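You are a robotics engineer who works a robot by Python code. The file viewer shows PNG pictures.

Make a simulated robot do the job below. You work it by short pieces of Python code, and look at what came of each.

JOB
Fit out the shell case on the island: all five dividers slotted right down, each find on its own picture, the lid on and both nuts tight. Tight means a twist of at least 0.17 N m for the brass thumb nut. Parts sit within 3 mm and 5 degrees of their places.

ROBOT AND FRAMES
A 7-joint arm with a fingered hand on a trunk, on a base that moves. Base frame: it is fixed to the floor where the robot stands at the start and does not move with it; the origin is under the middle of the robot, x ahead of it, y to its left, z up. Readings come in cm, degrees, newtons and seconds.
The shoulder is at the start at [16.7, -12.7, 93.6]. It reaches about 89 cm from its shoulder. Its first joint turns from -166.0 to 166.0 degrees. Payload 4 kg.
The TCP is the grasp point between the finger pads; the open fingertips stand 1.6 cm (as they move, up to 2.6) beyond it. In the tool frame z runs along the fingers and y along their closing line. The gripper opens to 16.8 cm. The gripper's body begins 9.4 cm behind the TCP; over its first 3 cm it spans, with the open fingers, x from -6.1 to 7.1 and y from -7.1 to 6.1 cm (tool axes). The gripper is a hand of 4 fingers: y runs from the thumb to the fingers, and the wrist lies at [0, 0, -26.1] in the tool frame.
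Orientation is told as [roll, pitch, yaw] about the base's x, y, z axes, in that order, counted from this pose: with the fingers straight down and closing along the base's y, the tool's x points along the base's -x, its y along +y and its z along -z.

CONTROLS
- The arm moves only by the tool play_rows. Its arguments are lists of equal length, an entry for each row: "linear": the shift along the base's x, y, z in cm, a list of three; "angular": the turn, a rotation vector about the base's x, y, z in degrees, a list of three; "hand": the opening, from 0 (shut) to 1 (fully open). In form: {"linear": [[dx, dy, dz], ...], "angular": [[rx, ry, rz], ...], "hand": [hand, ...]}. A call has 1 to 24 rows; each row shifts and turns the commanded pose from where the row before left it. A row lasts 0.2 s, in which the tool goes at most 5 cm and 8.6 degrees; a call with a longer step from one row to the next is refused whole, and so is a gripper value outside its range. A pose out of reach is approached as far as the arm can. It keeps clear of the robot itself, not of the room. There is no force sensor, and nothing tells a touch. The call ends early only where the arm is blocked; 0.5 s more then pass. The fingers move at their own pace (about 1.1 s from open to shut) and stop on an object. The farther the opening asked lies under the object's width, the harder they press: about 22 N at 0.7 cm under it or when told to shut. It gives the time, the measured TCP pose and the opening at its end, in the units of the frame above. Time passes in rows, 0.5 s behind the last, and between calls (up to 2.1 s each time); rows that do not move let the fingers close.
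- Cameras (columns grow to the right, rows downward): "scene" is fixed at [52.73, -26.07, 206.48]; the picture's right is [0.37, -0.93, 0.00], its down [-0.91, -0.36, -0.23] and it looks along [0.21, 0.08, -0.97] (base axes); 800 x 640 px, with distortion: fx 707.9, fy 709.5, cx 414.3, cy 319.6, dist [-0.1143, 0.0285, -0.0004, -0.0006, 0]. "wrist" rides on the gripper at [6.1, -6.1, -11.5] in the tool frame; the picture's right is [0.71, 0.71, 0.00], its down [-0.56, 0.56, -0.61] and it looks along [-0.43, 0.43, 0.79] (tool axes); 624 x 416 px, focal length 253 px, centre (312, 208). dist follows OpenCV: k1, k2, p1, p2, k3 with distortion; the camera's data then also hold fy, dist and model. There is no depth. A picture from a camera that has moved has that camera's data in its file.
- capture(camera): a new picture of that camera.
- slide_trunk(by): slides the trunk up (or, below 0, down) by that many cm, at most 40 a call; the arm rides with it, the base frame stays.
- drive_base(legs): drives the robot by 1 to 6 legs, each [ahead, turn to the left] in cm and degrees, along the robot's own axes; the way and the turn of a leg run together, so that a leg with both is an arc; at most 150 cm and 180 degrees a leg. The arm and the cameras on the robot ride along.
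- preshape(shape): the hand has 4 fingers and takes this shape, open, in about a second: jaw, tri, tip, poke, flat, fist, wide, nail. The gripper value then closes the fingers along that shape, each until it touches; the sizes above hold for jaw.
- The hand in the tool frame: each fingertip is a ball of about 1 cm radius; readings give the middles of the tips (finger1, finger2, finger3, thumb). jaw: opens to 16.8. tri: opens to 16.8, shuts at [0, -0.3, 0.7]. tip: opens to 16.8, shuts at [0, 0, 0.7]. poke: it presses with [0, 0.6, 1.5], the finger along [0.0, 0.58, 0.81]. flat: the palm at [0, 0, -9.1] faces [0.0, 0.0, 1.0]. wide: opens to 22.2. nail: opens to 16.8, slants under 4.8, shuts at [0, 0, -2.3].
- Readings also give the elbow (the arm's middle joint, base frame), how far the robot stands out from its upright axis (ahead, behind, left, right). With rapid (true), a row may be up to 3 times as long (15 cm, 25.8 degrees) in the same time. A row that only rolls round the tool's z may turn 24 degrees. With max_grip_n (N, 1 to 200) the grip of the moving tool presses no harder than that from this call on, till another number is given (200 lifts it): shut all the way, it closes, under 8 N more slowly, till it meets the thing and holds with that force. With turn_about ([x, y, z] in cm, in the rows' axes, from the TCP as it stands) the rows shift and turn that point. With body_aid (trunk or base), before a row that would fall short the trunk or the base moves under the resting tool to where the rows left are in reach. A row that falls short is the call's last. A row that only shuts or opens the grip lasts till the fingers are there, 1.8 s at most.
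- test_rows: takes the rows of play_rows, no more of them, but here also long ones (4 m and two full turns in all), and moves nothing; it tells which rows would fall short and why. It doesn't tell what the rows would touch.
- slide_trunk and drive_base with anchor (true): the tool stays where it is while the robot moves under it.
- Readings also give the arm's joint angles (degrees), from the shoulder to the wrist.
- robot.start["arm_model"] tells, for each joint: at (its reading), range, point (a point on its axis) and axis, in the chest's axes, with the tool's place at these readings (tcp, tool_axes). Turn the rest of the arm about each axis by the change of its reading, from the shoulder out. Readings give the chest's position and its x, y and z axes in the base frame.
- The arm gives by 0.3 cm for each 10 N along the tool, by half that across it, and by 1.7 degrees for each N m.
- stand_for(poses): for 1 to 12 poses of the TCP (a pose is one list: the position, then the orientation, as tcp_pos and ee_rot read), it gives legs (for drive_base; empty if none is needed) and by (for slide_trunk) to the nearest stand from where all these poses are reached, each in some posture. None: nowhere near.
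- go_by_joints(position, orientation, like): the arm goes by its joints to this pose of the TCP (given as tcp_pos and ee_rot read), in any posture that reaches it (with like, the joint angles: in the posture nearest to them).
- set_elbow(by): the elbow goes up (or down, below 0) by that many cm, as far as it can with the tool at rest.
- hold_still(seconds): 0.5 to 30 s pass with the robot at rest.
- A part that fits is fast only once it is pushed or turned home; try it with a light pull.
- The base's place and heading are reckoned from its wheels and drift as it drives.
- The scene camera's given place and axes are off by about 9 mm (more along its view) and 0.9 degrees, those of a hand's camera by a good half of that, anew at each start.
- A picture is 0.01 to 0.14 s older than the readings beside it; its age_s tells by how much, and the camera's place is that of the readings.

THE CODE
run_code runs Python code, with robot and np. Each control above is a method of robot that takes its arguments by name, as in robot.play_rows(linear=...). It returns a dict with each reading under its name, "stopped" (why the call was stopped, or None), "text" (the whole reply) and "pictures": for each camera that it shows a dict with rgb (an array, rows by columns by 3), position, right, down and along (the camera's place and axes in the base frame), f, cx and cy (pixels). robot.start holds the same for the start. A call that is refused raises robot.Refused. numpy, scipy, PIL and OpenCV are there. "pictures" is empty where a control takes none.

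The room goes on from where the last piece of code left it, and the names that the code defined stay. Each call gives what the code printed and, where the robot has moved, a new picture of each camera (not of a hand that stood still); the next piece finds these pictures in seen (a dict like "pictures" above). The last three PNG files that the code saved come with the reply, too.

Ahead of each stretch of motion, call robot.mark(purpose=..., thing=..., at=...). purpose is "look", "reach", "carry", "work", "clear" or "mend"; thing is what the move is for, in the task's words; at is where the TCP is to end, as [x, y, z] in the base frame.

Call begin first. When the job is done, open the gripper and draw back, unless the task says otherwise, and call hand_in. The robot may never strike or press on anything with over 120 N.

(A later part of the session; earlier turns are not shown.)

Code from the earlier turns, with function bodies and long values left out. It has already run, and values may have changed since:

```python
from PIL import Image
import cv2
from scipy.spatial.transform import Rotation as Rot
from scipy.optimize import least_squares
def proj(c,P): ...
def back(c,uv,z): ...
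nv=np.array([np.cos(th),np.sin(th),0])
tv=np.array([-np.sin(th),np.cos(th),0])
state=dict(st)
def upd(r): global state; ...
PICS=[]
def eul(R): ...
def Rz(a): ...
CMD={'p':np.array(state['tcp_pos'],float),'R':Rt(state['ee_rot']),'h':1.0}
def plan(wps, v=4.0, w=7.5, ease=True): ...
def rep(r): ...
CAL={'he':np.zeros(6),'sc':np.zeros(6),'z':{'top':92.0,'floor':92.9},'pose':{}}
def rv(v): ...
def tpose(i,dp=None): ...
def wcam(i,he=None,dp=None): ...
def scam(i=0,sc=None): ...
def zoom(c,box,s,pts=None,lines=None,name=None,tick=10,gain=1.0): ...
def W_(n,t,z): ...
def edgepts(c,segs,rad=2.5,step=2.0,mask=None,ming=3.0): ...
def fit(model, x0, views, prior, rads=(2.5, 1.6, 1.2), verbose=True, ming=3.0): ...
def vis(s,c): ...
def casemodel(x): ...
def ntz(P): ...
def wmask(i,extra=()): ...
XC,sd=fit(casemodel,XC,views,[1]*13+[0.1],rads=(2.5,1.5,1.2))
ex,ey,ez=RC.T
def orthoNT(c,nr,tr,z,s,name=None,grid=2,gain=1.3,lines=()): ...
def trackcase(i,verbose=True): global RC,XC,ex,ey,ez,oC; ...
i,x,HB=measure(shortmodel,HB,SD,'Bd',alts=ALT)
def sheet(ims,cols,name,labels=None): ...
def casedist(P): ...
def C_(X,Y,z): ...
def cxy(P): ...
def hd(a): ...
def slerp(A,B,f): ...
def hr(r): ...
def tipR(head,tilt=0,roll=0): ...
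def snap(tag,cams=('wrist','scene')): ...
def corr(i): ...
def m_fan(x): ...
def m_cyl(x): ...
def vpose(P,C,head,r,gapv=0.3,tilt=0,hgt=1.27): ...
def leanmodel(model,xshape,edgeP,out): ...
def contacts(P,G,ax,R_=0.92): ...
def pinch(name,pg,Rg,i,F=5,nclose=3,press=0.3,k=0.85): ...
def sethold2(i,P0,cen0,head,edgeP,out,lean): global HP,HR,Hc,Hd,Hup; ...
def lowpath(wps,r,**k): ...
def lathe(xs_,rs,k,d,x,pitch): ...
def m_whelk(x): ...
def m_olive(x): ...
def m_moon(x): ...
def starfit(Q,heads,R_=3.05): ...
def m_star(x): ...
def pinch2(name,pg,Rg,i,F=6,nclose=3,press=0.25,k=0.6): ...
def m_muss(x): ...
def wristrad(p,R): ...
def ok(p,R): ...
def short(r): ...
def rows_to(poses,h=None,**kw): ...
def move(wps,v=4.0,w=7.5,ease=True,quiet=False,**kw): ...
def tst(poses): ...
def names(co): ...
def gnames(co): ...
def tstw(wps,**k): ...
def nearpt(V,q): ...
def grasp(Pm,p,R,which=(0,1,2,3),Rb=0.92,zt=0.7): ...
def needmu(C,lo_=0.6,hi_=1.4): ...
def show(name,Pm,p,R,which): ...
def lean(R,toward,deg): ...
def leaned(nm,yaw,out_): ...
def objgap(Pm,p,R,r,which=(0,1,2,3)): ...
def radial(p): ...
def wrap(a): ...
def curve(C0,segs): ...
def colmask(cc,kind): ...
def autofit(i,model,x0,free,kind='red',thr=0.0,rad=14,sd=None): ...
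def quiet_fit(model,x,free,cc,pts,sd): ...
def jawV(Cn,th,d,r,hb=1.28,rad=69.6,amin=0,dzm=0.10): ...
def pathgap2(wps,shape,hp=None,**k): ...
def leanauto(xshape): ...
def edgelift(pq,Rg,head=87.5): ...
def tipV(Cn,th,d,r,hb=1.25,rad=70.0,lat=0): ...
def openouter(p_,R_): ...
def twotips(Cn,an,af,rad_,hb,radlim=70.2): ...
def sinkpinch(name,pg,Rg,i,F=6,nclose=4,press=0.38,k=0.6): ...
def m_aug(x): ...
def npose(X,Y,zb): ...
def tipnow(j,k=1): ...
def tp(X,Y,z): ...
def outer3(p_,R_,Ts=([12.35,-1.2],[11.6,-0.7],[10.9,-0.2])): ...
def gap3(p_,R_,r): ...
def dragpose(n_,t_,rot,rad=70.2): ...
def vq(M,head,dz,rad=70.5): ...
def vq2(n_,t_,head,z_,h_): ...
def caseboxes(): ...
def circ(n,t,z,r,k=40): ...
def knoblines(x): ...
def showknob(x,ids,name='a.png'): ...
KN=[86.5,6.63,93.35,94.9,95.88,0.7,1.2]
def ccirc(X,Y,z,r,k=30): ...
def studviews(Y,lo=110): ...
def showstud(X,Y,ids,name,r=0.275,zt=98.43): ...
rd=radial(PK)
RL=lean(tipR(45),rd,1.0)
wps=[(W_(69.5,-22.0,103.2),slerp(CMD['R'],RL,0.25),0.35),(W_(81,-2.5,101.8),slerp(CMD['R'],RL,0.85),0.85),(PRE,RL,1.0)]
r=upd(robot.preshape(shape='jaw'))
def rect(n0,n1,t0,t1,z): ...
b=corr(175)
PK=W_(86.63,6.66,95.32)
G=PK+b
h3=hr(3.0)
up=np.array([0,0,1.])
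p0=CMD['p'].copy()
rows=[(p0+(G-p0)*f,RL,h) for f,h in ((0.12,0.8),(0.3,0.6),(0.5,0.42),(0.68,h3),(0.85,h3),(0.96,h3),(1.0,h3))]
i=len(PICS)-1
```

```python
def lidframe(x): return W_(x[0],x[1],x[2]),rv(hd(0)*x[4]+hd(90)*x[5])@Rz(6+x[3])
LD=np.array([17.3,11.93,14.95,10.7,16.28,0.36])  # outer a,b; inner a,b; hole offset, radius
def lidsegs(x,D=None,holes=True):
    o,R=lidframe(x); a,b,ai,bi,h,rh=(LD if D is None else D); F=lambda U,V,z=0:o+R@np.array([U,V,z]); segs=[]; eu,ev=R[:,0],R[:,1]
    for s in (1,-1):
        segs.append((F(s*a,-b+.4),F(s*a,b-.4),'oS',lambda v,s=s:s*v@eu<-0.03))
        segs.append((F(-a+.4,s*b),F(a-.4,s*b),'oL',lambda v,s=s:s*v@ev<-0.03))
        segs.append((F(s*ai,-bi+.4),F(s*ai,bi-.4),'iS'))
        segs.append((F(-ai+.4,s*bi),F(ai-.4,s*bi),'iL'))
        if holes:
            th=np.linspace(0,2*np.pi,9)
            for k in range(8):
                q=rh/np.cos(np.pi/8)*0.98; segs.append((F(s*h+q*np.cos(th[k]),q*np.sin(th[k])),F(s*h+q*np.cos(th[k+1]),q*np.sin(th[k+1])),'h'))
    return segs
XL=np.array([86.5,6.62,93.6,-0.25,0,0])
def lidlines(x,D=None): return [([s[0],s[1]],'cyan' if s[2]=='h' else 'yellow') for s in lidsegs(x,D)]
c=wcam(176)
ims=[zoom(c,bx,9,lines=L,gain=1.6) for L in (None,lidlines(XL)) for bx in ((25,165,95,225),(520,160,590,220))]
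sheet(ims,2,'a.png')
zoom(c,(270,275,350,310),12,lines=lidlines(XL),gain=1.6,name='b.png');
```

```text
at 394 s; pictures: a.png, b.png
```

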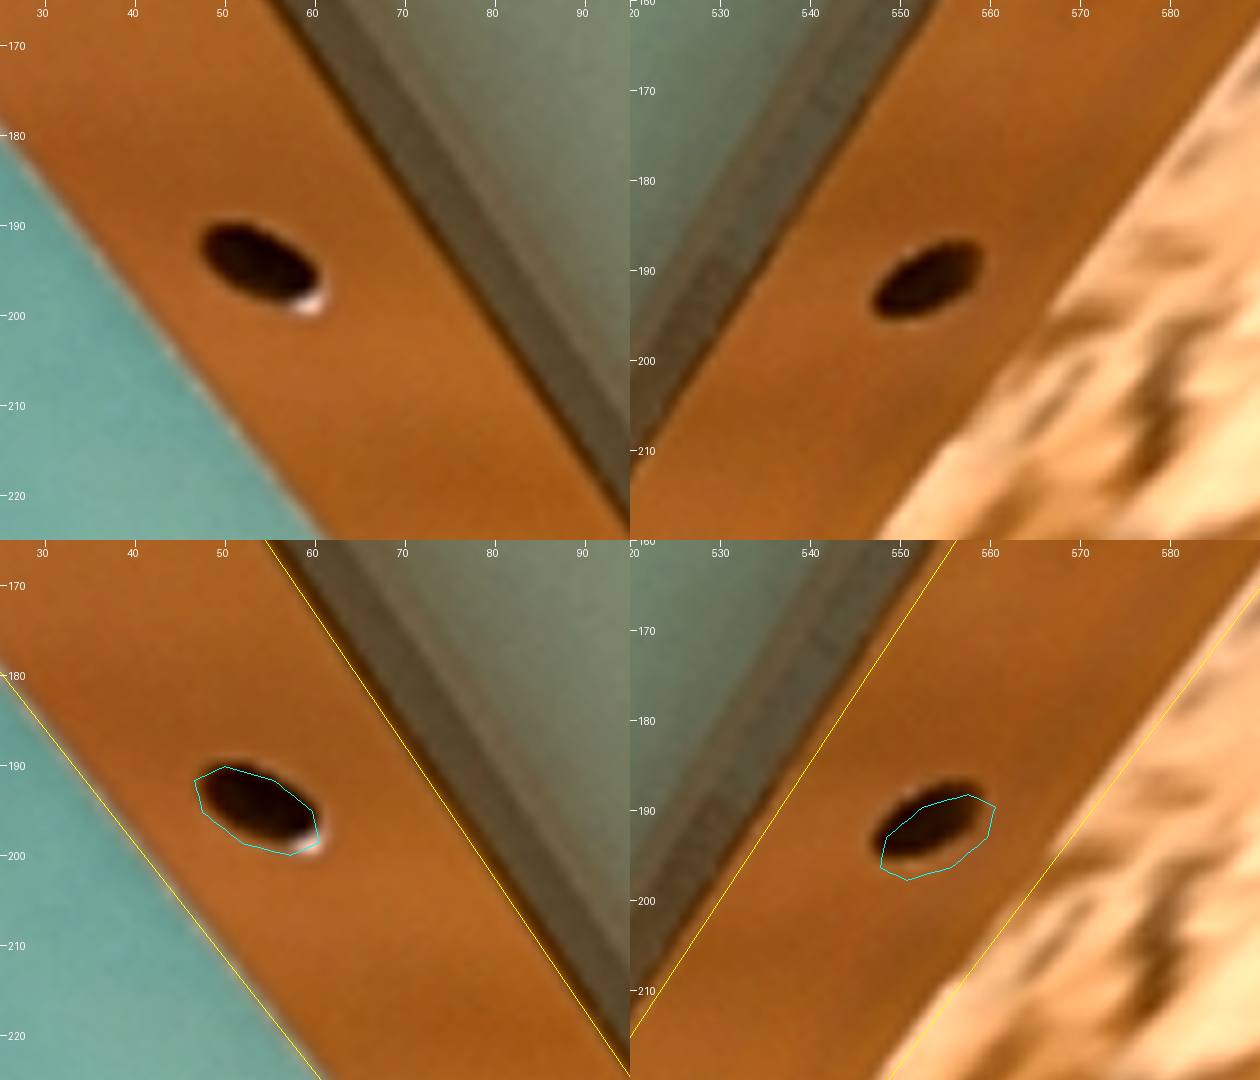

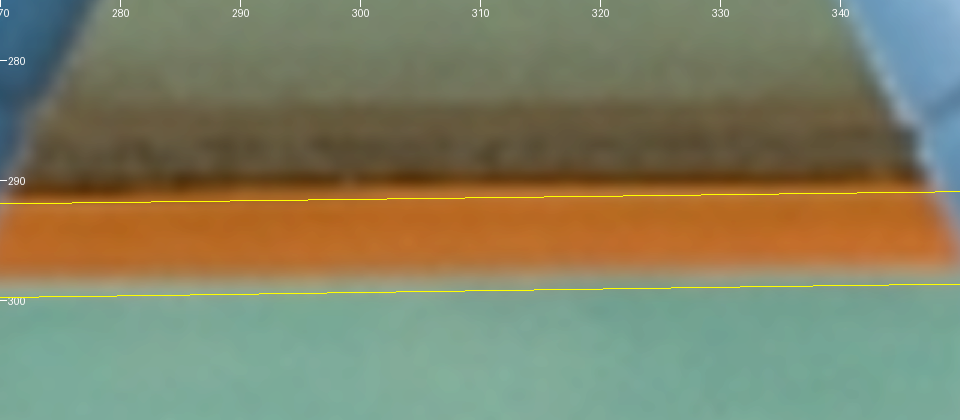

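```python
FM=[[(178,150),(445,150),(445,185),(500,310),(520,416),(95,416),(118,310),(175,185)]]
def lmask(i):
    m=wmask(i); 
    return m
def holecent(c,uv0,rad=10):
    im=c['rgb'].astype(float); u0,v0=int(round(uv0[0])),int(round(uv0[1])); W=im[v0-rad:v0+rad+1,u0-rad:u0+rad+1,0]
    ref=np.median(W[W>np.percentile(W,50)]); w=np.clip((0.75*ref-W)/(0.75*ref-W.min()),0,0.7)
    from scipy.ndimage import label
    lab,n=label(w>0); k=lab[np.unravel_index(W.argmin(),W.shape)]; w=w*(lab==k)
    vv,uu=np.mgrid[v0-rad:v0+rad+1,u0-rad:u0+rad+1]; return np.array([(w*uu).sum(),(w*vv).sum()])/w.sum()
c=wcam(176); H176=[holecent(c,(54,194)),holecent(c,(553,191))]; print(H176)
for z in (93.4,93.5,93.6):
    P=[back(c,u,z) for u in H176]; print(z,[ntz(p) for p in P],np.linalg.norm(P[0]-P[1]).round(3))
def mod(x): return lidsegs(np.r_[x[:4],0,0],np.r_[x[4:8],16.3,0.34],holes=False)
x0=np.r_[86.5,6.66,93.5,-0.25,17.43,11.97,15.01,10.76]
xs,sd=fit(mod,x0,[(scam(174),None,None,1)],[1,1,0.001,2,1,1,1,1]); print(xs.round(3))
xw,sd=fit(mod,x0,[(wcam(176),wmask(176),None,1)],[1,1,1,2,0.001,.001,1,1]); print(xw.round(3),sd.round(3))
xw5,sd=fit(mod,x0,[(wcam(175),wmask(175),None,1)],[1,1,1,2,0.001,.001,1,1]); print(xw5.round(3),sd.round(3))
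im=PICS[176]['wrist']['rgb'].copy(); im[wmask(176)]//=3; Image.fromarray(im).save('a.png')
```

```text
[array([ 53.73420634, 194.12741108]), array([552.92620595, 191.27202812])]
93.4 [array([70.04,  6.64, 93.4 ]), array([102.85,   6.56,  93.4 ])] 32.811
93.5 [array([70.16,  6.71, 93.5 ]), array([102.73,   6.63,  93.5 ])] 32.573
93.6 [array([70.28,  6.77, 93.6 ]), array([102.61,   6.7 ,  93.6 ])] 32.335
  n 587 med|e| 0.11 inl 0.84
[86.504  6.702 93.5   -0.21  17.434 11.986 14.993 10.776]
  n 295 med|e| 0.08 inl 0.96
[86.448  6.647 93.437 -0.08  17.43  11.97  15.072 10.849] [0.002 0.012 0.002 0.023 0.001 0.001 0.003 0.016]
  n 211 med|e| 0.12 inl 0.88
[86.634  6.708 93.456  0.002 17.43  11.97  15.053 10.849] [0.005 0.01  0.004 0.046 0.001 0.001 0.005 0.012]
at 394 s; pictures: a.png
```

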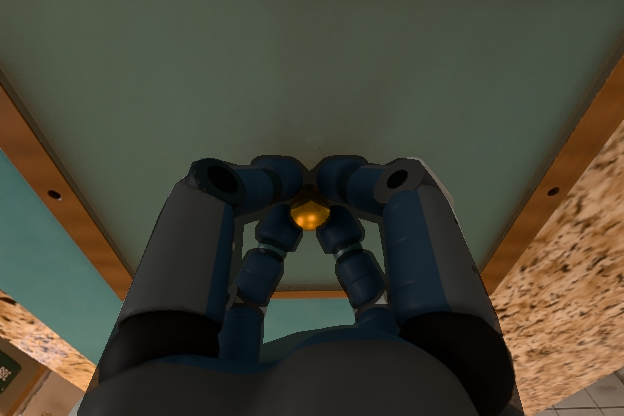

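```python
LD=np.array([17.43,11.97,15.07,10.85,16.35,0.34]); LT=0.63
robot.mark(purpose='carry',thing='lid',at=C_(0,0,99.25).round(2).tolist())
p0=CMD['p'].copy(); inw=hd(rd)
RV=tipR(45)
rows=[(p0+up*z+inw*d,slerp(RL,RV,f)) for z,d,f in ((0.25,0,0),(0.7,0,0),(1.4,0.15,0.1),(2.4,0.6,0.4),(3.4,1.3,0.8),(3.9,1.8,1.0))]
rows_to(rows)
snap('lid lifted'); i=len(PICS)-1; print(i,ntz(tpose(i)[0]),state['fingertips'])
def fitlid(i,x0,extra=(),verbose=True,rads=(4,2.5,1.5,1.2)):
    c=wcam(i); x,sd=fit(lambda x:lidsegs(x,holes=False),x0,[(c,wmask(i,extra),vis,1)],[1,1,1,3,3,3],rads=rads,verbose=verbose)
    o,R=lidframe(x); hs=[o+R[:,0]*s*LD[4] for s in (-1,1)]; uv=proj(c,hs)
    if verbose: print('lid',x.round(3),'sd',sd.round(3),'hole px err',[(holecent(c,u)-u).round(2) for u in uv])
    return x
def inhand(i,x):
    p,R=tpose(i); o,RR=lidframe(x); return R.T@(o-p),R.T@RR
def fromhand(p,R,lh):
    o=p+R@lh[0]; RR=R@lh[1]
    s=least_squares(lambda y:Rot.from_matrix(lidframe(np.r_[0,0,0,y])[1]@RR.T).as_rotvec(),[np.degrees(np.arctan2(RR[:,0]@tv,RR[:,0]@nv)),0,0]); return np.r_[o@nv,o@tv,o[2],s.x]
XL0=np.r_[86.448,6.655,93.44,-0.12,0,0]; LH0=inhand(176,XL0); print(LH0[0].round(2))
g=fromhand(*tpose(i),LH0); print(g.round(2))
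XL=fitlid(i,g); LH=inhand(i,XL); print(LH[0].round(2))
zoom(wcam(i),(0,0,624,416),2.2,lines=lidlines(XL),name='a.png',tick=50,gain=1.2);
```

```text
t 395.3 tcp [83.93, 14.68, 99.11] [0.0, 0.3, -129.0] err [-0.19  0.12 -0.02] [ 0.2 -0.2 -0. ] grip 1.96 q [-43.5, 17.8, 56.6, 33.7, -7.7, 89.3, 77.8] chest z 110.36
177 [85.01  5.82 99.12] [[1.7, 0.03, 0.6], [0.0, 1.71, 0.68], [-1.66, -0.04, 0.49], [0.02, -1.7, 0.53]]
[-0.05  0.02  1.94]
[85.    5.78 97.18 -0.1  -0.16  0.67]
  n 230 med|e| 0.11 inl 0.8
lid [84.838  5.977 97.259  1.163 -0.741 -0.076] sd [0.016 0.013 0.003 0.033 0.027 0.05 ] hole px err [array([-1.07, -0.89]), array([-1.6 ,  7.33])]
[-0.02 -0.23  1.86]
at 395 s; pictures: scene, wrist, a.png
```

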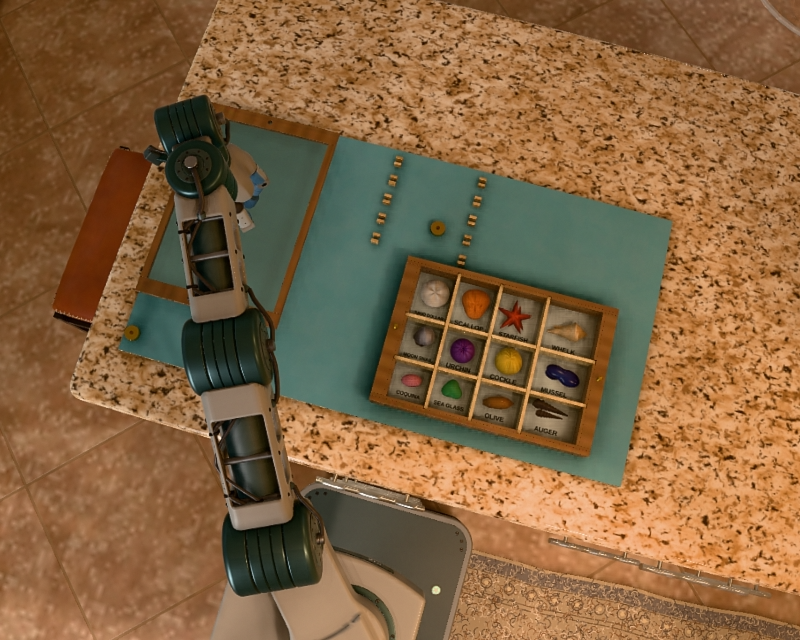

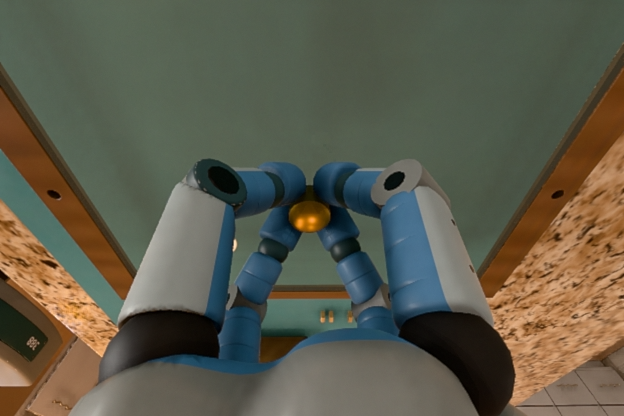

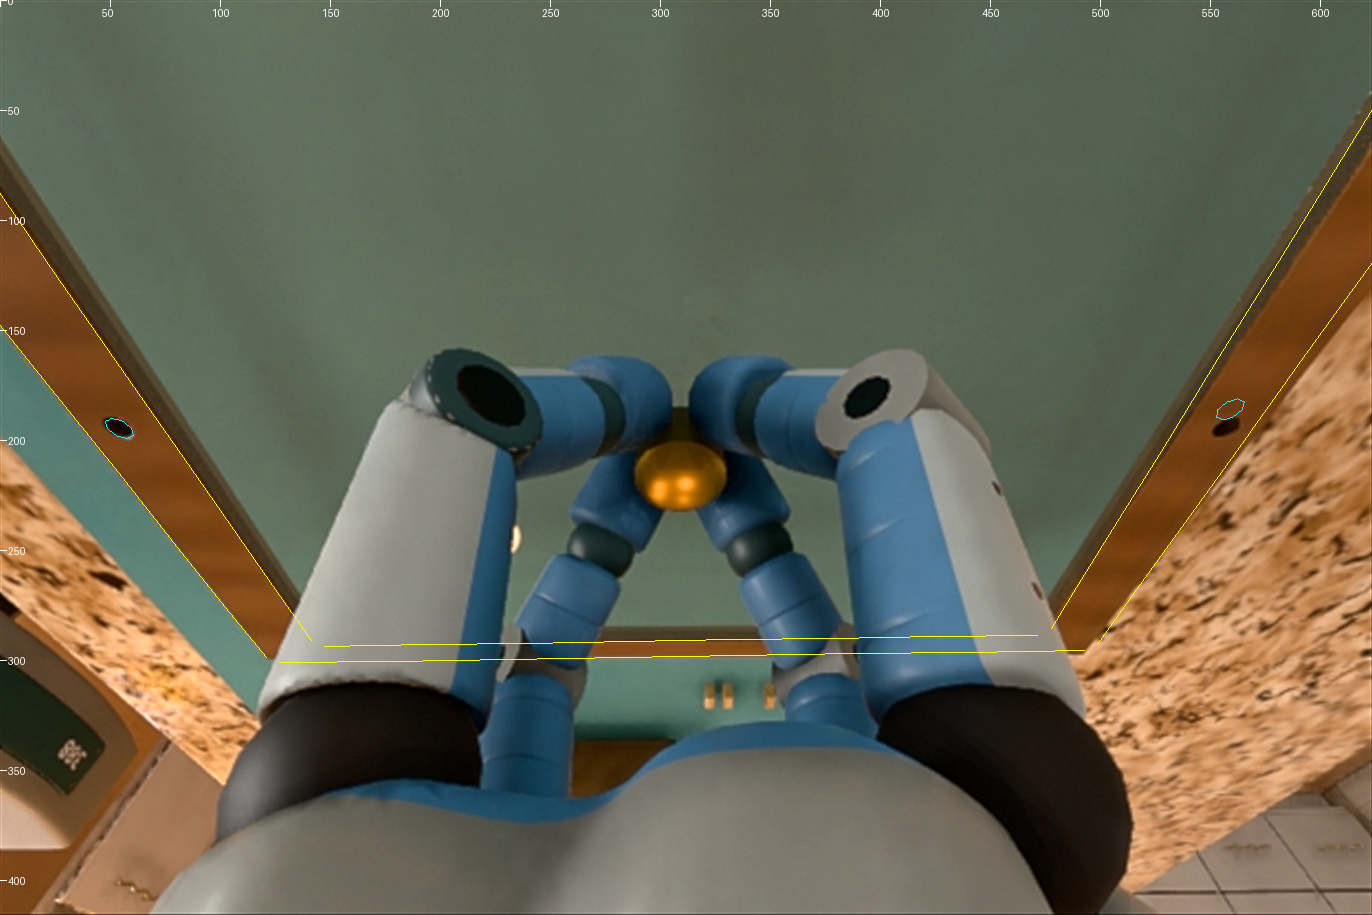

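```python
def fitlid(i,x0,extra=(),verbose=True,rads=(2.0,1.5,1.2),useholes=True):
    c=wcam(i); m=wmask(i,extra); x=np.array(x0,float); x00=x.copy()
    def hp(x): o,R=lidframe(x); return proj(c,[o+R[:,0]*s*LD[4] for s in (-1,1)])
    Hs=np.array([holecent(c,u) for u in hp(x)]) if useholes else None
    if useholes:
        Hs=np.array([holecent(c,u) for u in Hs])
        x=least_squares(lambda y:np.r_[((hp(y)-Hs)/0.2).ravel(),(y-x00)/np.array([.06,.06,.2,2,.5,1])],x,x_scale=.05).x
    for rad in rads:
        segs=lidsegs(x,holes=False); e=edgepts(c,[s if vis(s,c) else None for s in segs],rad,mask=m)
        k=np.array([o[0] for o in e]); f=np.array([o[1] for o in e]); uv=np.array([o[2] for o in e]); nn=np.array([o[3] for o in e])
        wt=np.array([1.0 if segs[j][2][0]=='o' else 0.5 for j in k])
        def res(y,parts=False):
            S=lidsegs(y,holes=False); A=np.array([s[0] for s in S]); B=np.array([s[1] for s in S])
            r=((proj(c,A[k]+(B[k]-A[k])*f[:,None])-uv)*nn).sum(1)
            if parts: return r
            r=r/0.3; out=[0.5*wt*r/(1+r*r/2)**0.4,(y-x00)/np.array([.15,.15,.3,3,1.5,2])]
            if useholes: out.append(((hp(y)-Hs-HB)/0.15).ravel())
            return np.concatenate(out)
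        s=least_squares(res,x,x_scale=.05); x=s.x
    if verbose:
        r=res(x,True); print('lid',x.round(3),'sd',np.sqrt(np.diag(np.linalg.inv(s.jac.T@s.jac))).round(3),'n',len(r),'med',np.median(abs(r)).round(2),'holes',None if not useholes else (hp(x)-Hs).round(2).tolist())
    return x
HB=np.zeros((2,2))
print(fitlid(176,XL0))
XL=fitlid(177,g); LH=inhand(177,XL); print(LH[0].round(2))
zoom(wcam(177),(0,0,624,416),2.2,lines=lidlines(XL),name='a.png',tick=50,gain=1.2);
```

```text
lid [86.425  6.632 93.441 -0.101  0.036 -0.077] sd [0.022 0.007 0.004 0.043 0.042 0.059] n 294 med 0.07 holes [[0.1, -0.11], [-0.02, -0.01]]
[86.42456857  6.63162934 93.44091581 -0.10090918  0.03638052 -0.0772604 ]
lid [84.972  5.781 97.356 -0.09   0.408  0.008] sd [0.024 0.007 0.004 0.048 0.045 0.063] n 288 med 0.09 holes [[0.12, -0.13], [-0.09, -0.06]]
[-0.07 -0.    1.76]
at 395 s; pictures: a.png
```

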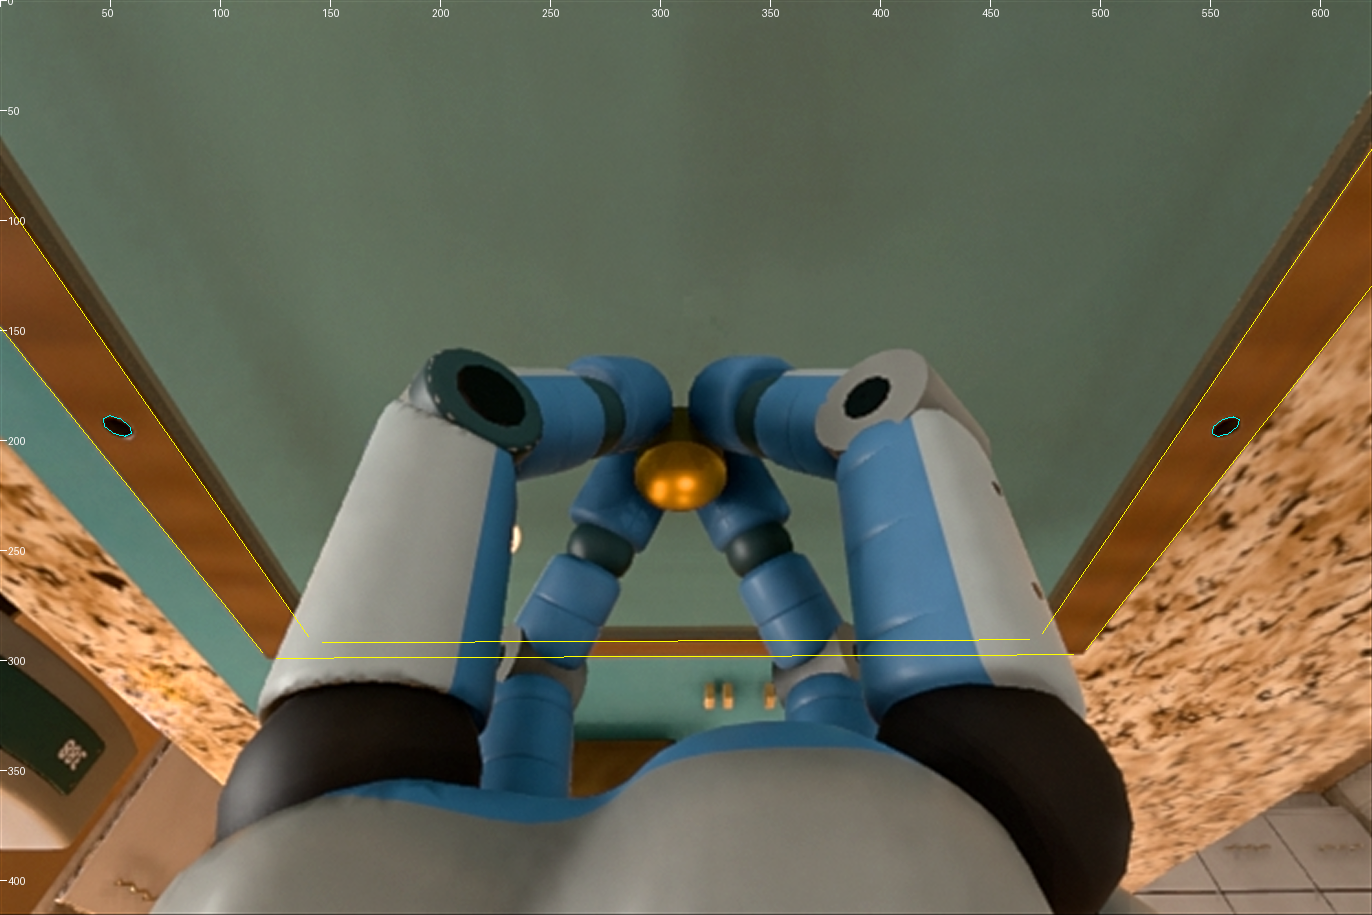

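```python
def lidgoal(zb,LH):
    """tool pose that has the lid level and square over the case with its underside at zb"""
    RR=Rz(6+XC[2]+90); o=C_(0,0,zb+LT); R=RR@LH[1].T; return o-R@LH[0],R
PH,RH=lidgoal(100.1,LH); print(ntz(PH),eul(RH))
R_a=CMD['R']
wps=[(W_(82.5,1.0,101.9),slerp(R_a,RH,0.08),0.0,3.0),(W_(79.5,-9,103.0),slerp(R_a,RH,0.3),0.0),(W_(73.6,-36,103.0),slerp(R_a,RH,0.94),0.0),(PH,RH,0.0,2.5)]
lin,ang,hand,*_=plan(wps,3.8,7.5); p_,R_=CMD['p'].copy(),CMD['R'].copy(); out=[]
U,V=np.meshgrid(np.linspace(-17.4,17.4,36),np.linspace(-12,12,25)); LP=np.stack([U.ravel(),V.ravel(),np.full(U.size,-LT)],1)
for l,a in zip(lin,ang):
    p_=p_+l; R_=rv(np.array(a))@R_; Q=p_+R_@LH[0]+LP@(R_@LH[1]).T; out.append(round(float(casedist(Q).min()),1))
print(out,tstw(wps,v=3.8))
assert min(out)>1.3
move(wps,v=3.8)
snap('lid hover'); i=len(PICS)-1; print(i,ntz(tpose(i)[0]),state['fingertips'])
XL=fitlid(i,fromhand(*tpose(i),LH))
zoom(wcam(i),(0,0,624,416),2.2,lines=lidlines(XL)+[(ccirc(0,s*16.35,z,.29),'red') for s in (1,-1) for z in (96.675,98.43)],name='a.png',tick=50,gain=1.2);
```

```text
[ 72.89 -40.32 102.49] [  0.29198606   0.04145939 -38.65502982]
[4.5, 5.8, 6.8, 4.3, 2.0, 2.2, 2.2, 2.2, 2.2, 2.2, 2.2, 2.2, 2.2, 2.1, 1.8, 1.6] (16, 'every row is in reach')
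t 399.0 tcp [76.56, -32.45, 102.36] [0.5, -0.1, -38.6] err [-0.14  0.03 -0.13] [ 0.1 -0.2  0.1] grip 1.95 q [-60.0, 102.4, 49.9, 40.2, -71.9, 89.4, -16.5] chest z 110.69
178 [ 72.77 -40.29 102.34] [[1.7, 0.03, 0.6], [0.0, 1.71, 0.68], [-1.66, -0.04, 0.49], [0.02, -1.7, 0.53]]
lid [ 72.829 -40.259 100.58   90.224   0.119  -0.269] sd [0.007 0.025 0.004 0.049 0.064 0.044] n 292 med 0.11 holes [[0.07, -0.08], [-0.05, -0.09]]
at 399 s; pictures: scene, wrist, a.png
```

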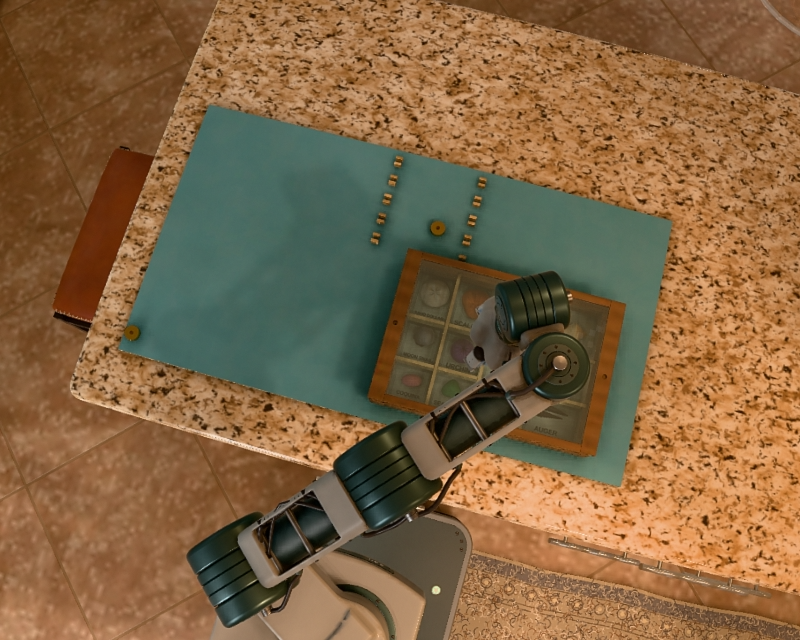

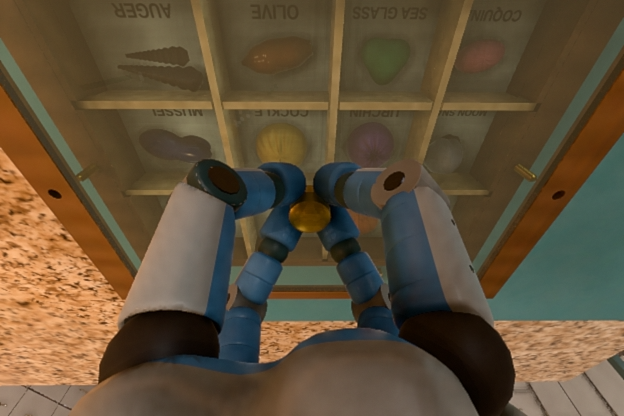

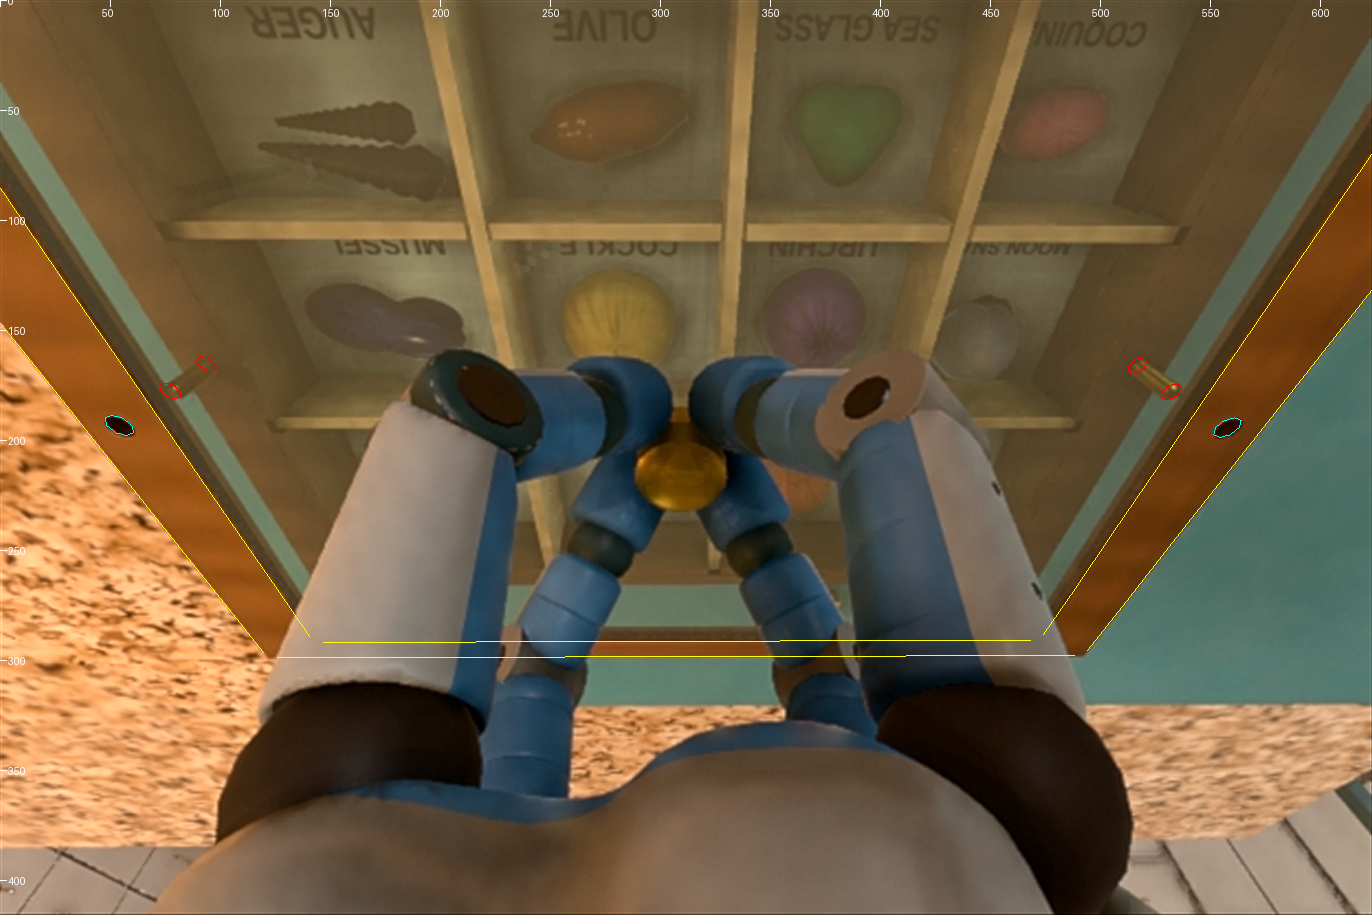

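```python
def framemask(i,x,pad=3):
    c=wcam(i); o,R=lidframe(x); m=np.zeros(c['rgb'].shape[:2],np.uint8); F=lambda U,V,z:o+R@np.array([U,V,z]); a,b,ai,bi=LD[:4]
    for s in (1,-1):
        for pts in ([F(s*u,v,z) for u in (a,ai-.15) for v in (-b,b) for z in (0,-LT)],[F(u,s*v,z) for u in (-a,a) for v in (b,bi-.15) for z in (0,-LT)]):
            uv=proj(c,pts); cv2.fillConvexPoly(m,cv2.convexHull(np.round(uv).astype(np.int32)),1)
    return cv2.dilate(m,np.ones((2*pad+1,2*pad+1),np.uint8))>0
def divsegs():
    S=[]; w=XC[13]/2; z=96.41
    ys=[-XC[4],XC[10],XC[9],XC[8],XC[4]]; xs=[-XC[5],XC[12],XC[11],XC[5]]
    for X in XC[11:13]:
        for k in range(4):
            for e in (-.25,.25): S.append((C_(X+e,ys[k]+.6,z),C_(X+e,ys[k+1]-.6,z),'d'))
    for Y in XC[8:11]:
        for k in range(3):
            for e in (-.25,.25): S.append((C_(xs[k]+.6,Y+e,z),C_(xs[k+1]-.6,Y+e,z),'d'))
    return S
def refine2(i,m,segs,rads=(2.0,1.2),sd=(.1,.1,.1,.12,.12,.12),ming=2.0):
    dp=np.zeros(6)
    for rad in rads:
        c=wcam(i,dp=dp); e=edgepts(c,[s if vis(s,c) else None for s in segs],rad,mask=m,ming=ming)
        P=np.array([segs[o[0]][0]+(segs[o[0]][1]-segs[o[0]][0])*o[1] for o in e]); uv=np.array([o[2] for o in e]); nn=np.array([o[3] for o in e]); kd=np.array([segs[o[0]][2] for o in e])
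        def res(x,parts=False):
            r=((proj(wcam(i,dp=x),P)-uv)*nn).sum(1)
            if parts: return r
            r=r/0.3; return np.r_[0.5*r/(1+r*r/2)**0.4,x/np.array(sd)]
        dp=least_squares(res,dp,x_scale=.05).x
    r=res(dp,True); print('dp',ntz(dp[:3]),dp[3:].round(3),{k:(int((kd==k).sum()),float(np.median(abs(r[kd==k])).round(2))) for k in set(kd)}); return dp
i=178; m=wmask(i)|framemask(i,XL)
for segs in (casemodel(XC),divsegs(),casemodel(XC)+divsegs()):
    CAL['pose'][i]=refine2(i,m,segs); x=fitlid(i,fromhand(*tpose(i),LH),verbose=False); o,R=lidframe(x)
    print('   holes in case frame',cxy(o+R[:,0]*16.35),cxy(o-R[:,0]*16.35),x[3:].round(2))
XL=x
c=wcam(i); L=[(ccirc(0,s*16.35,z,.29),'red') for s in (1,-1) for z in (96.675,98.43)]
sheet([zoom(c,bx,12,lines=l,gain=2.0,tick=10) for l in (None,L) for bx in ((62,150,112,190),(500,150,550,190))],2,'a.png')
```

```text
dp [-0.03 -0.07  0.02] [ 0.041 -0.042 -0.004] {np.str_('flS'): (125, 0.09), np.str_('nv'): (23, 0.36), np.str_('flL'): (16, 0.13), np.str_('outL'): (17, 0.03), np.str_('outS'): (150, 0.04), np.str_('nt'): (20, 0.18)}
   holes in case frame [ -0.13  16.38 100.65] [ -0.15 -16.32 100.56] [90.22  0.16 -0.32]
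dp [-0.07 -0.07  0.05] [ 0.164 -0.037  0.032] {np.str_('d'): (889, 0.11)}
   holes in case frame [ -0.18  16.39 100.71] [ -0.18 -16.31 100.55] [90.26  0.28 -0.32]
dp [-0.06 -0.05  0.03] [ 0.008 -0.023 -0.017] {np.str_('flS'): (128, 0.11), np.str_('nv'): (24, 0.43), np.str_('d'): (891, 0.14), np.str_('flL'): (17, 0.32), np.str_('outL'): (17, 0.11), np.str_('outS'): (150, 0.11), np.str_('nt'): (18, 0.21)}
   holes in case frame [ -0.15  16.4  100.65] [ -0.18 -16.3  100.58] [90.21  0.12 -0.29]
at 399 s; pictures: a.png
```

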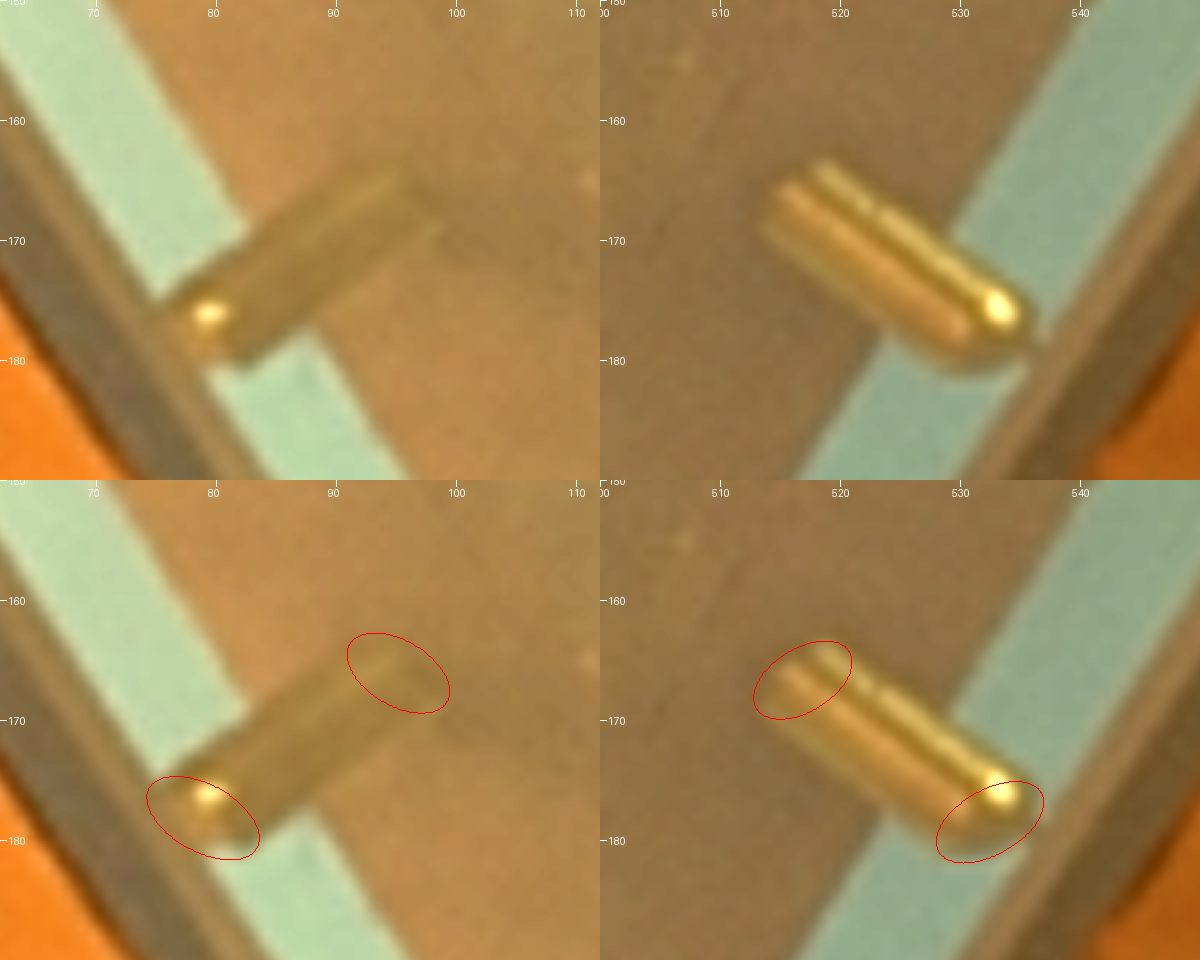

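```python
def lidstep(i,x,zb,dX=0.0,gain_rot=1.0):
    LHi=inhand(i,x); pg,Rg=lidgoal(zb,LHi); pg=pg+ex*dX; p_,R_=tpose(i)
    dR=Rot.from_matrix(Rg@R_.T).as_rotvec()*gain_rot
    return CMD['p']+(pg-p_),Rot.from_rotvec(dR).as_matrix()@CMD['R']
pg,Rg=lidstep(178,XL,98.72,dX=-0.02); print(ntz(pg-CMD['p']),np.degrees(Rot.from_matrix(Rg@CMD['R'].T).as_rotvec()).round(2))
p0=CMD['p'].copy(); hz=(pg-p0)*[1,1,0]; dz=(pg-p0)*[0,0,1]
rows_to([(p0+hz+dz*0.4,Rg),(p0+hz+dz*0.8,Rg),(pg,Rg)])
def lidlook(tag,LHg):
    snap(tag); i=len(PICS)-1
    x=fitlid(i,fromhand(*tpose(i),LHg),verbose=False); m=wmask(i)|framemask(i,x)
    CAL['pose'][i]=refine2(i,m,casemodel(XC)+divsegs()); x=fitlid(i,fromhand(*tpose(i),inhand(i,x)*1 if False else LHg)); o,R=lidframe(x)
    print(i,'tcp',ntz(tpose(i)[0]),'cmd',ntz(CMD['p']),state['fingertips'],'\n holes in case frame',cxy(o+R[:,0]*16.35),cxy(o-R[:,0]*16.35),'in hand',inhand(i,x)[0].round(2))
    c=wcam(i); L=[(ccirc(0,s*16.35,z,.29),'red') for s in (1,-1) for z in (96.675,98.43)]
    sheet([zoom(c,bx,8,lines=l,gain=1.8,tick=10) for l in (None,L+lidlines(x)) for bx in ((30,160,105,215),(505,160,580,215))],2,'a.png')
    return i,x
LH=inhand(178,XL)
i,XL=lidlook('lid low',LH)
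```

```text
[ 0.16 -0.04 -1.26] [-0.16  0.28  0.06]
t 400.1 tcp [76.75, -32.33, 101.15] [0.1, 0.2, -38.6] err [-0.12  0.17 -0.08] [ 0.1 -0.  -0. ] grip 1.95 q [-61.6, 103.3, 52.8, 37.4, -72.1, 89.9, -15.7] chest z 110.69
dp [-0.08  0.01  0.03] [-0.     0.    -0.072] {np.str_('flS'): (126, 0.15), np.str_('nv'): (34, 0.73), np.str_('d'): (916, 0.14), np.str_('flL'): (22, 0.16), np.str_('outL'): (16, 0.2), np.str_('nt'): (17, 0.26)}
lid [ 72.903 -40.174  99.423  90.138  -0.053   0.222] sd [0.006 0.025 0.004 0.048 0.063 0.043] n 292 med 0.12 holes [[0.09, -0.09], [-0.06, -0.1]]
179 tcp [ 72.86 -40.2  101.18] cmd [ 73.05 -40.36 101.23] [[1.7, 0.03, 0.6], [0.0, 1.71, 0.68], [-1.66, -0.04, 0.49], [0.02, -1.7, 0.53]] 
 holes in case frame [-0.   16.53 99.41] [ -0.07 -16.17  99.44] in hand [-0.02  0.05  1.76]
at 400 s; pictures: scene, wrist, a.png
```

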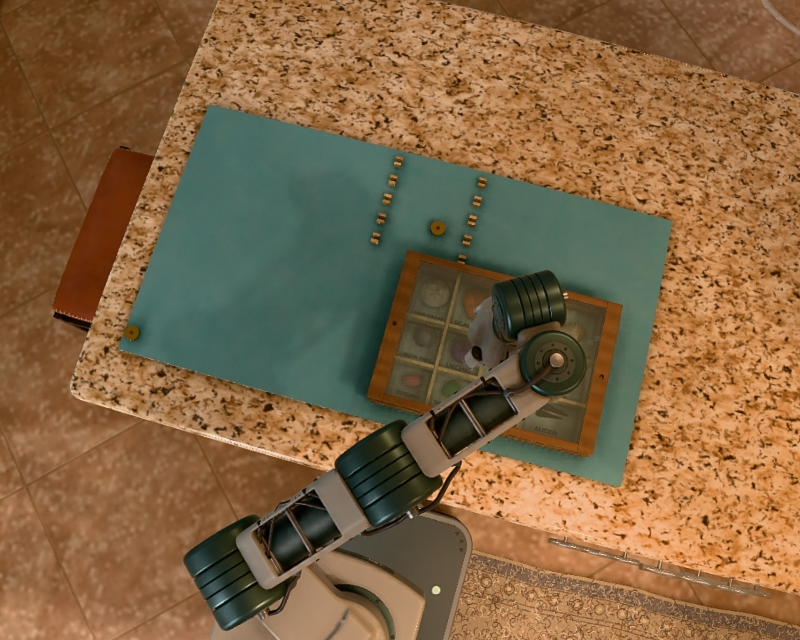

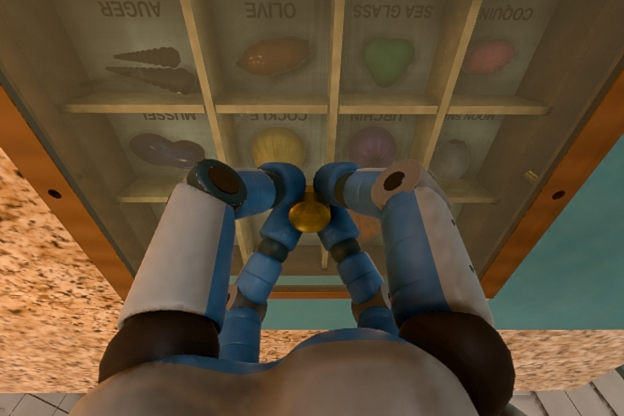

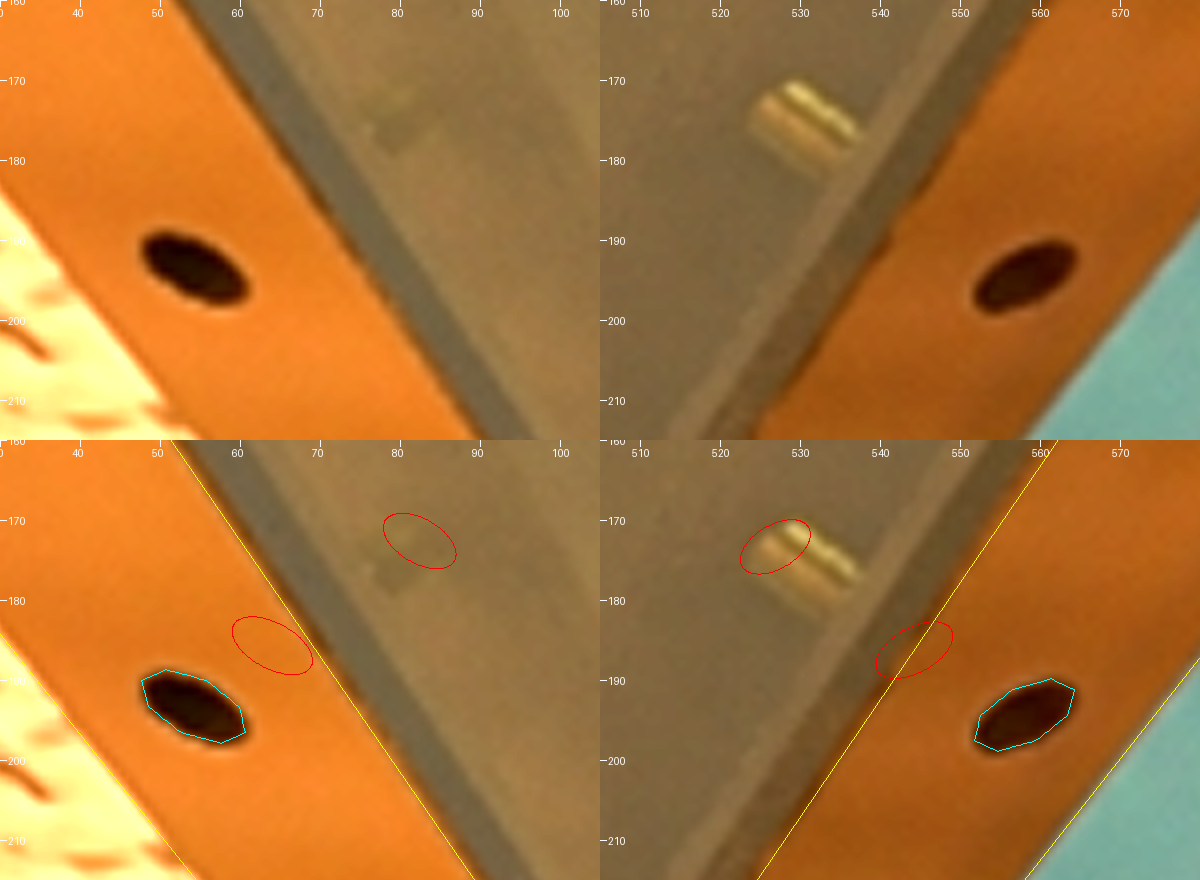

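```python
pg,Rg=lidstep(179,XL,98.0,dX=-0.01,gain_rot=0.8); print(ntz(pg-CMD['p']),np.degrees(Rot.from_matrix(Rg@CMD['R'].T).as_rotvec()).round(2))
p0=CMD['p'].copy(); hz=(pg-p0)*[1,1,0]; dz=(pg-p0)*[0,0,1]
rows_to([(p0+hz+dz*0.12,Rg),(p0+hz+dz*0.35,Rg),(p0+hz+dz*0.68,Rg),(pg,Rg)])
i,XL=lidlook('lid on tips',inhand(179,XL))
```

```text
[ 0.02 -0.19 -0.79] [ 0.06 -0.17  0.1 ]
t 401.4 tcp [76.87, -32.69, 100.41] [0.1, 0.2, -38.6] err [-0.03 -0.01 -0.03] [ 0.   0.1 -0.1] grip 1.95 q [-62.1, 103.9, 54.6, 35.6, -72.3, 89.9, -15.6] chest z 110.69
dp [-0.09  0.03  0.03] [ 0.048 -0.057 -0.032] {np.str_('flS'): (130, 0.18), np.str_('nv'): (30, 0.53), np.str_('d'): (946, 0.12), np.str_('flL'): (21, 0.1), np.str_('outL'): (18, 0.1), np.str_('nt'): (9, 0.42)}
lid [ 73.011 -40.498  98.697  90.276   0.189   0.36 ] sd [0.007 0.03  0.005 0.061 0.076 0.055] n 289 med 0.27 holes [[0.18, -0.17], [-0.19, -0.22]]
180 tcp [ 72.94 -40.46 100.43] cmd [ 73.07 -40.54 100.44] [[1.74, 0.01, 0.57], [0.0, 1.71, 0.68], [-1.66, -0.04, 0.49], [0.02, -1.7, 0.53]] 
 holes in case frame [ 0.07 16.21 98.75] [  0.07 -16.49  98.64] in hand [-0.08  0.02  1.74]
at 401 s; pictures: scene, wrist, a.png
```

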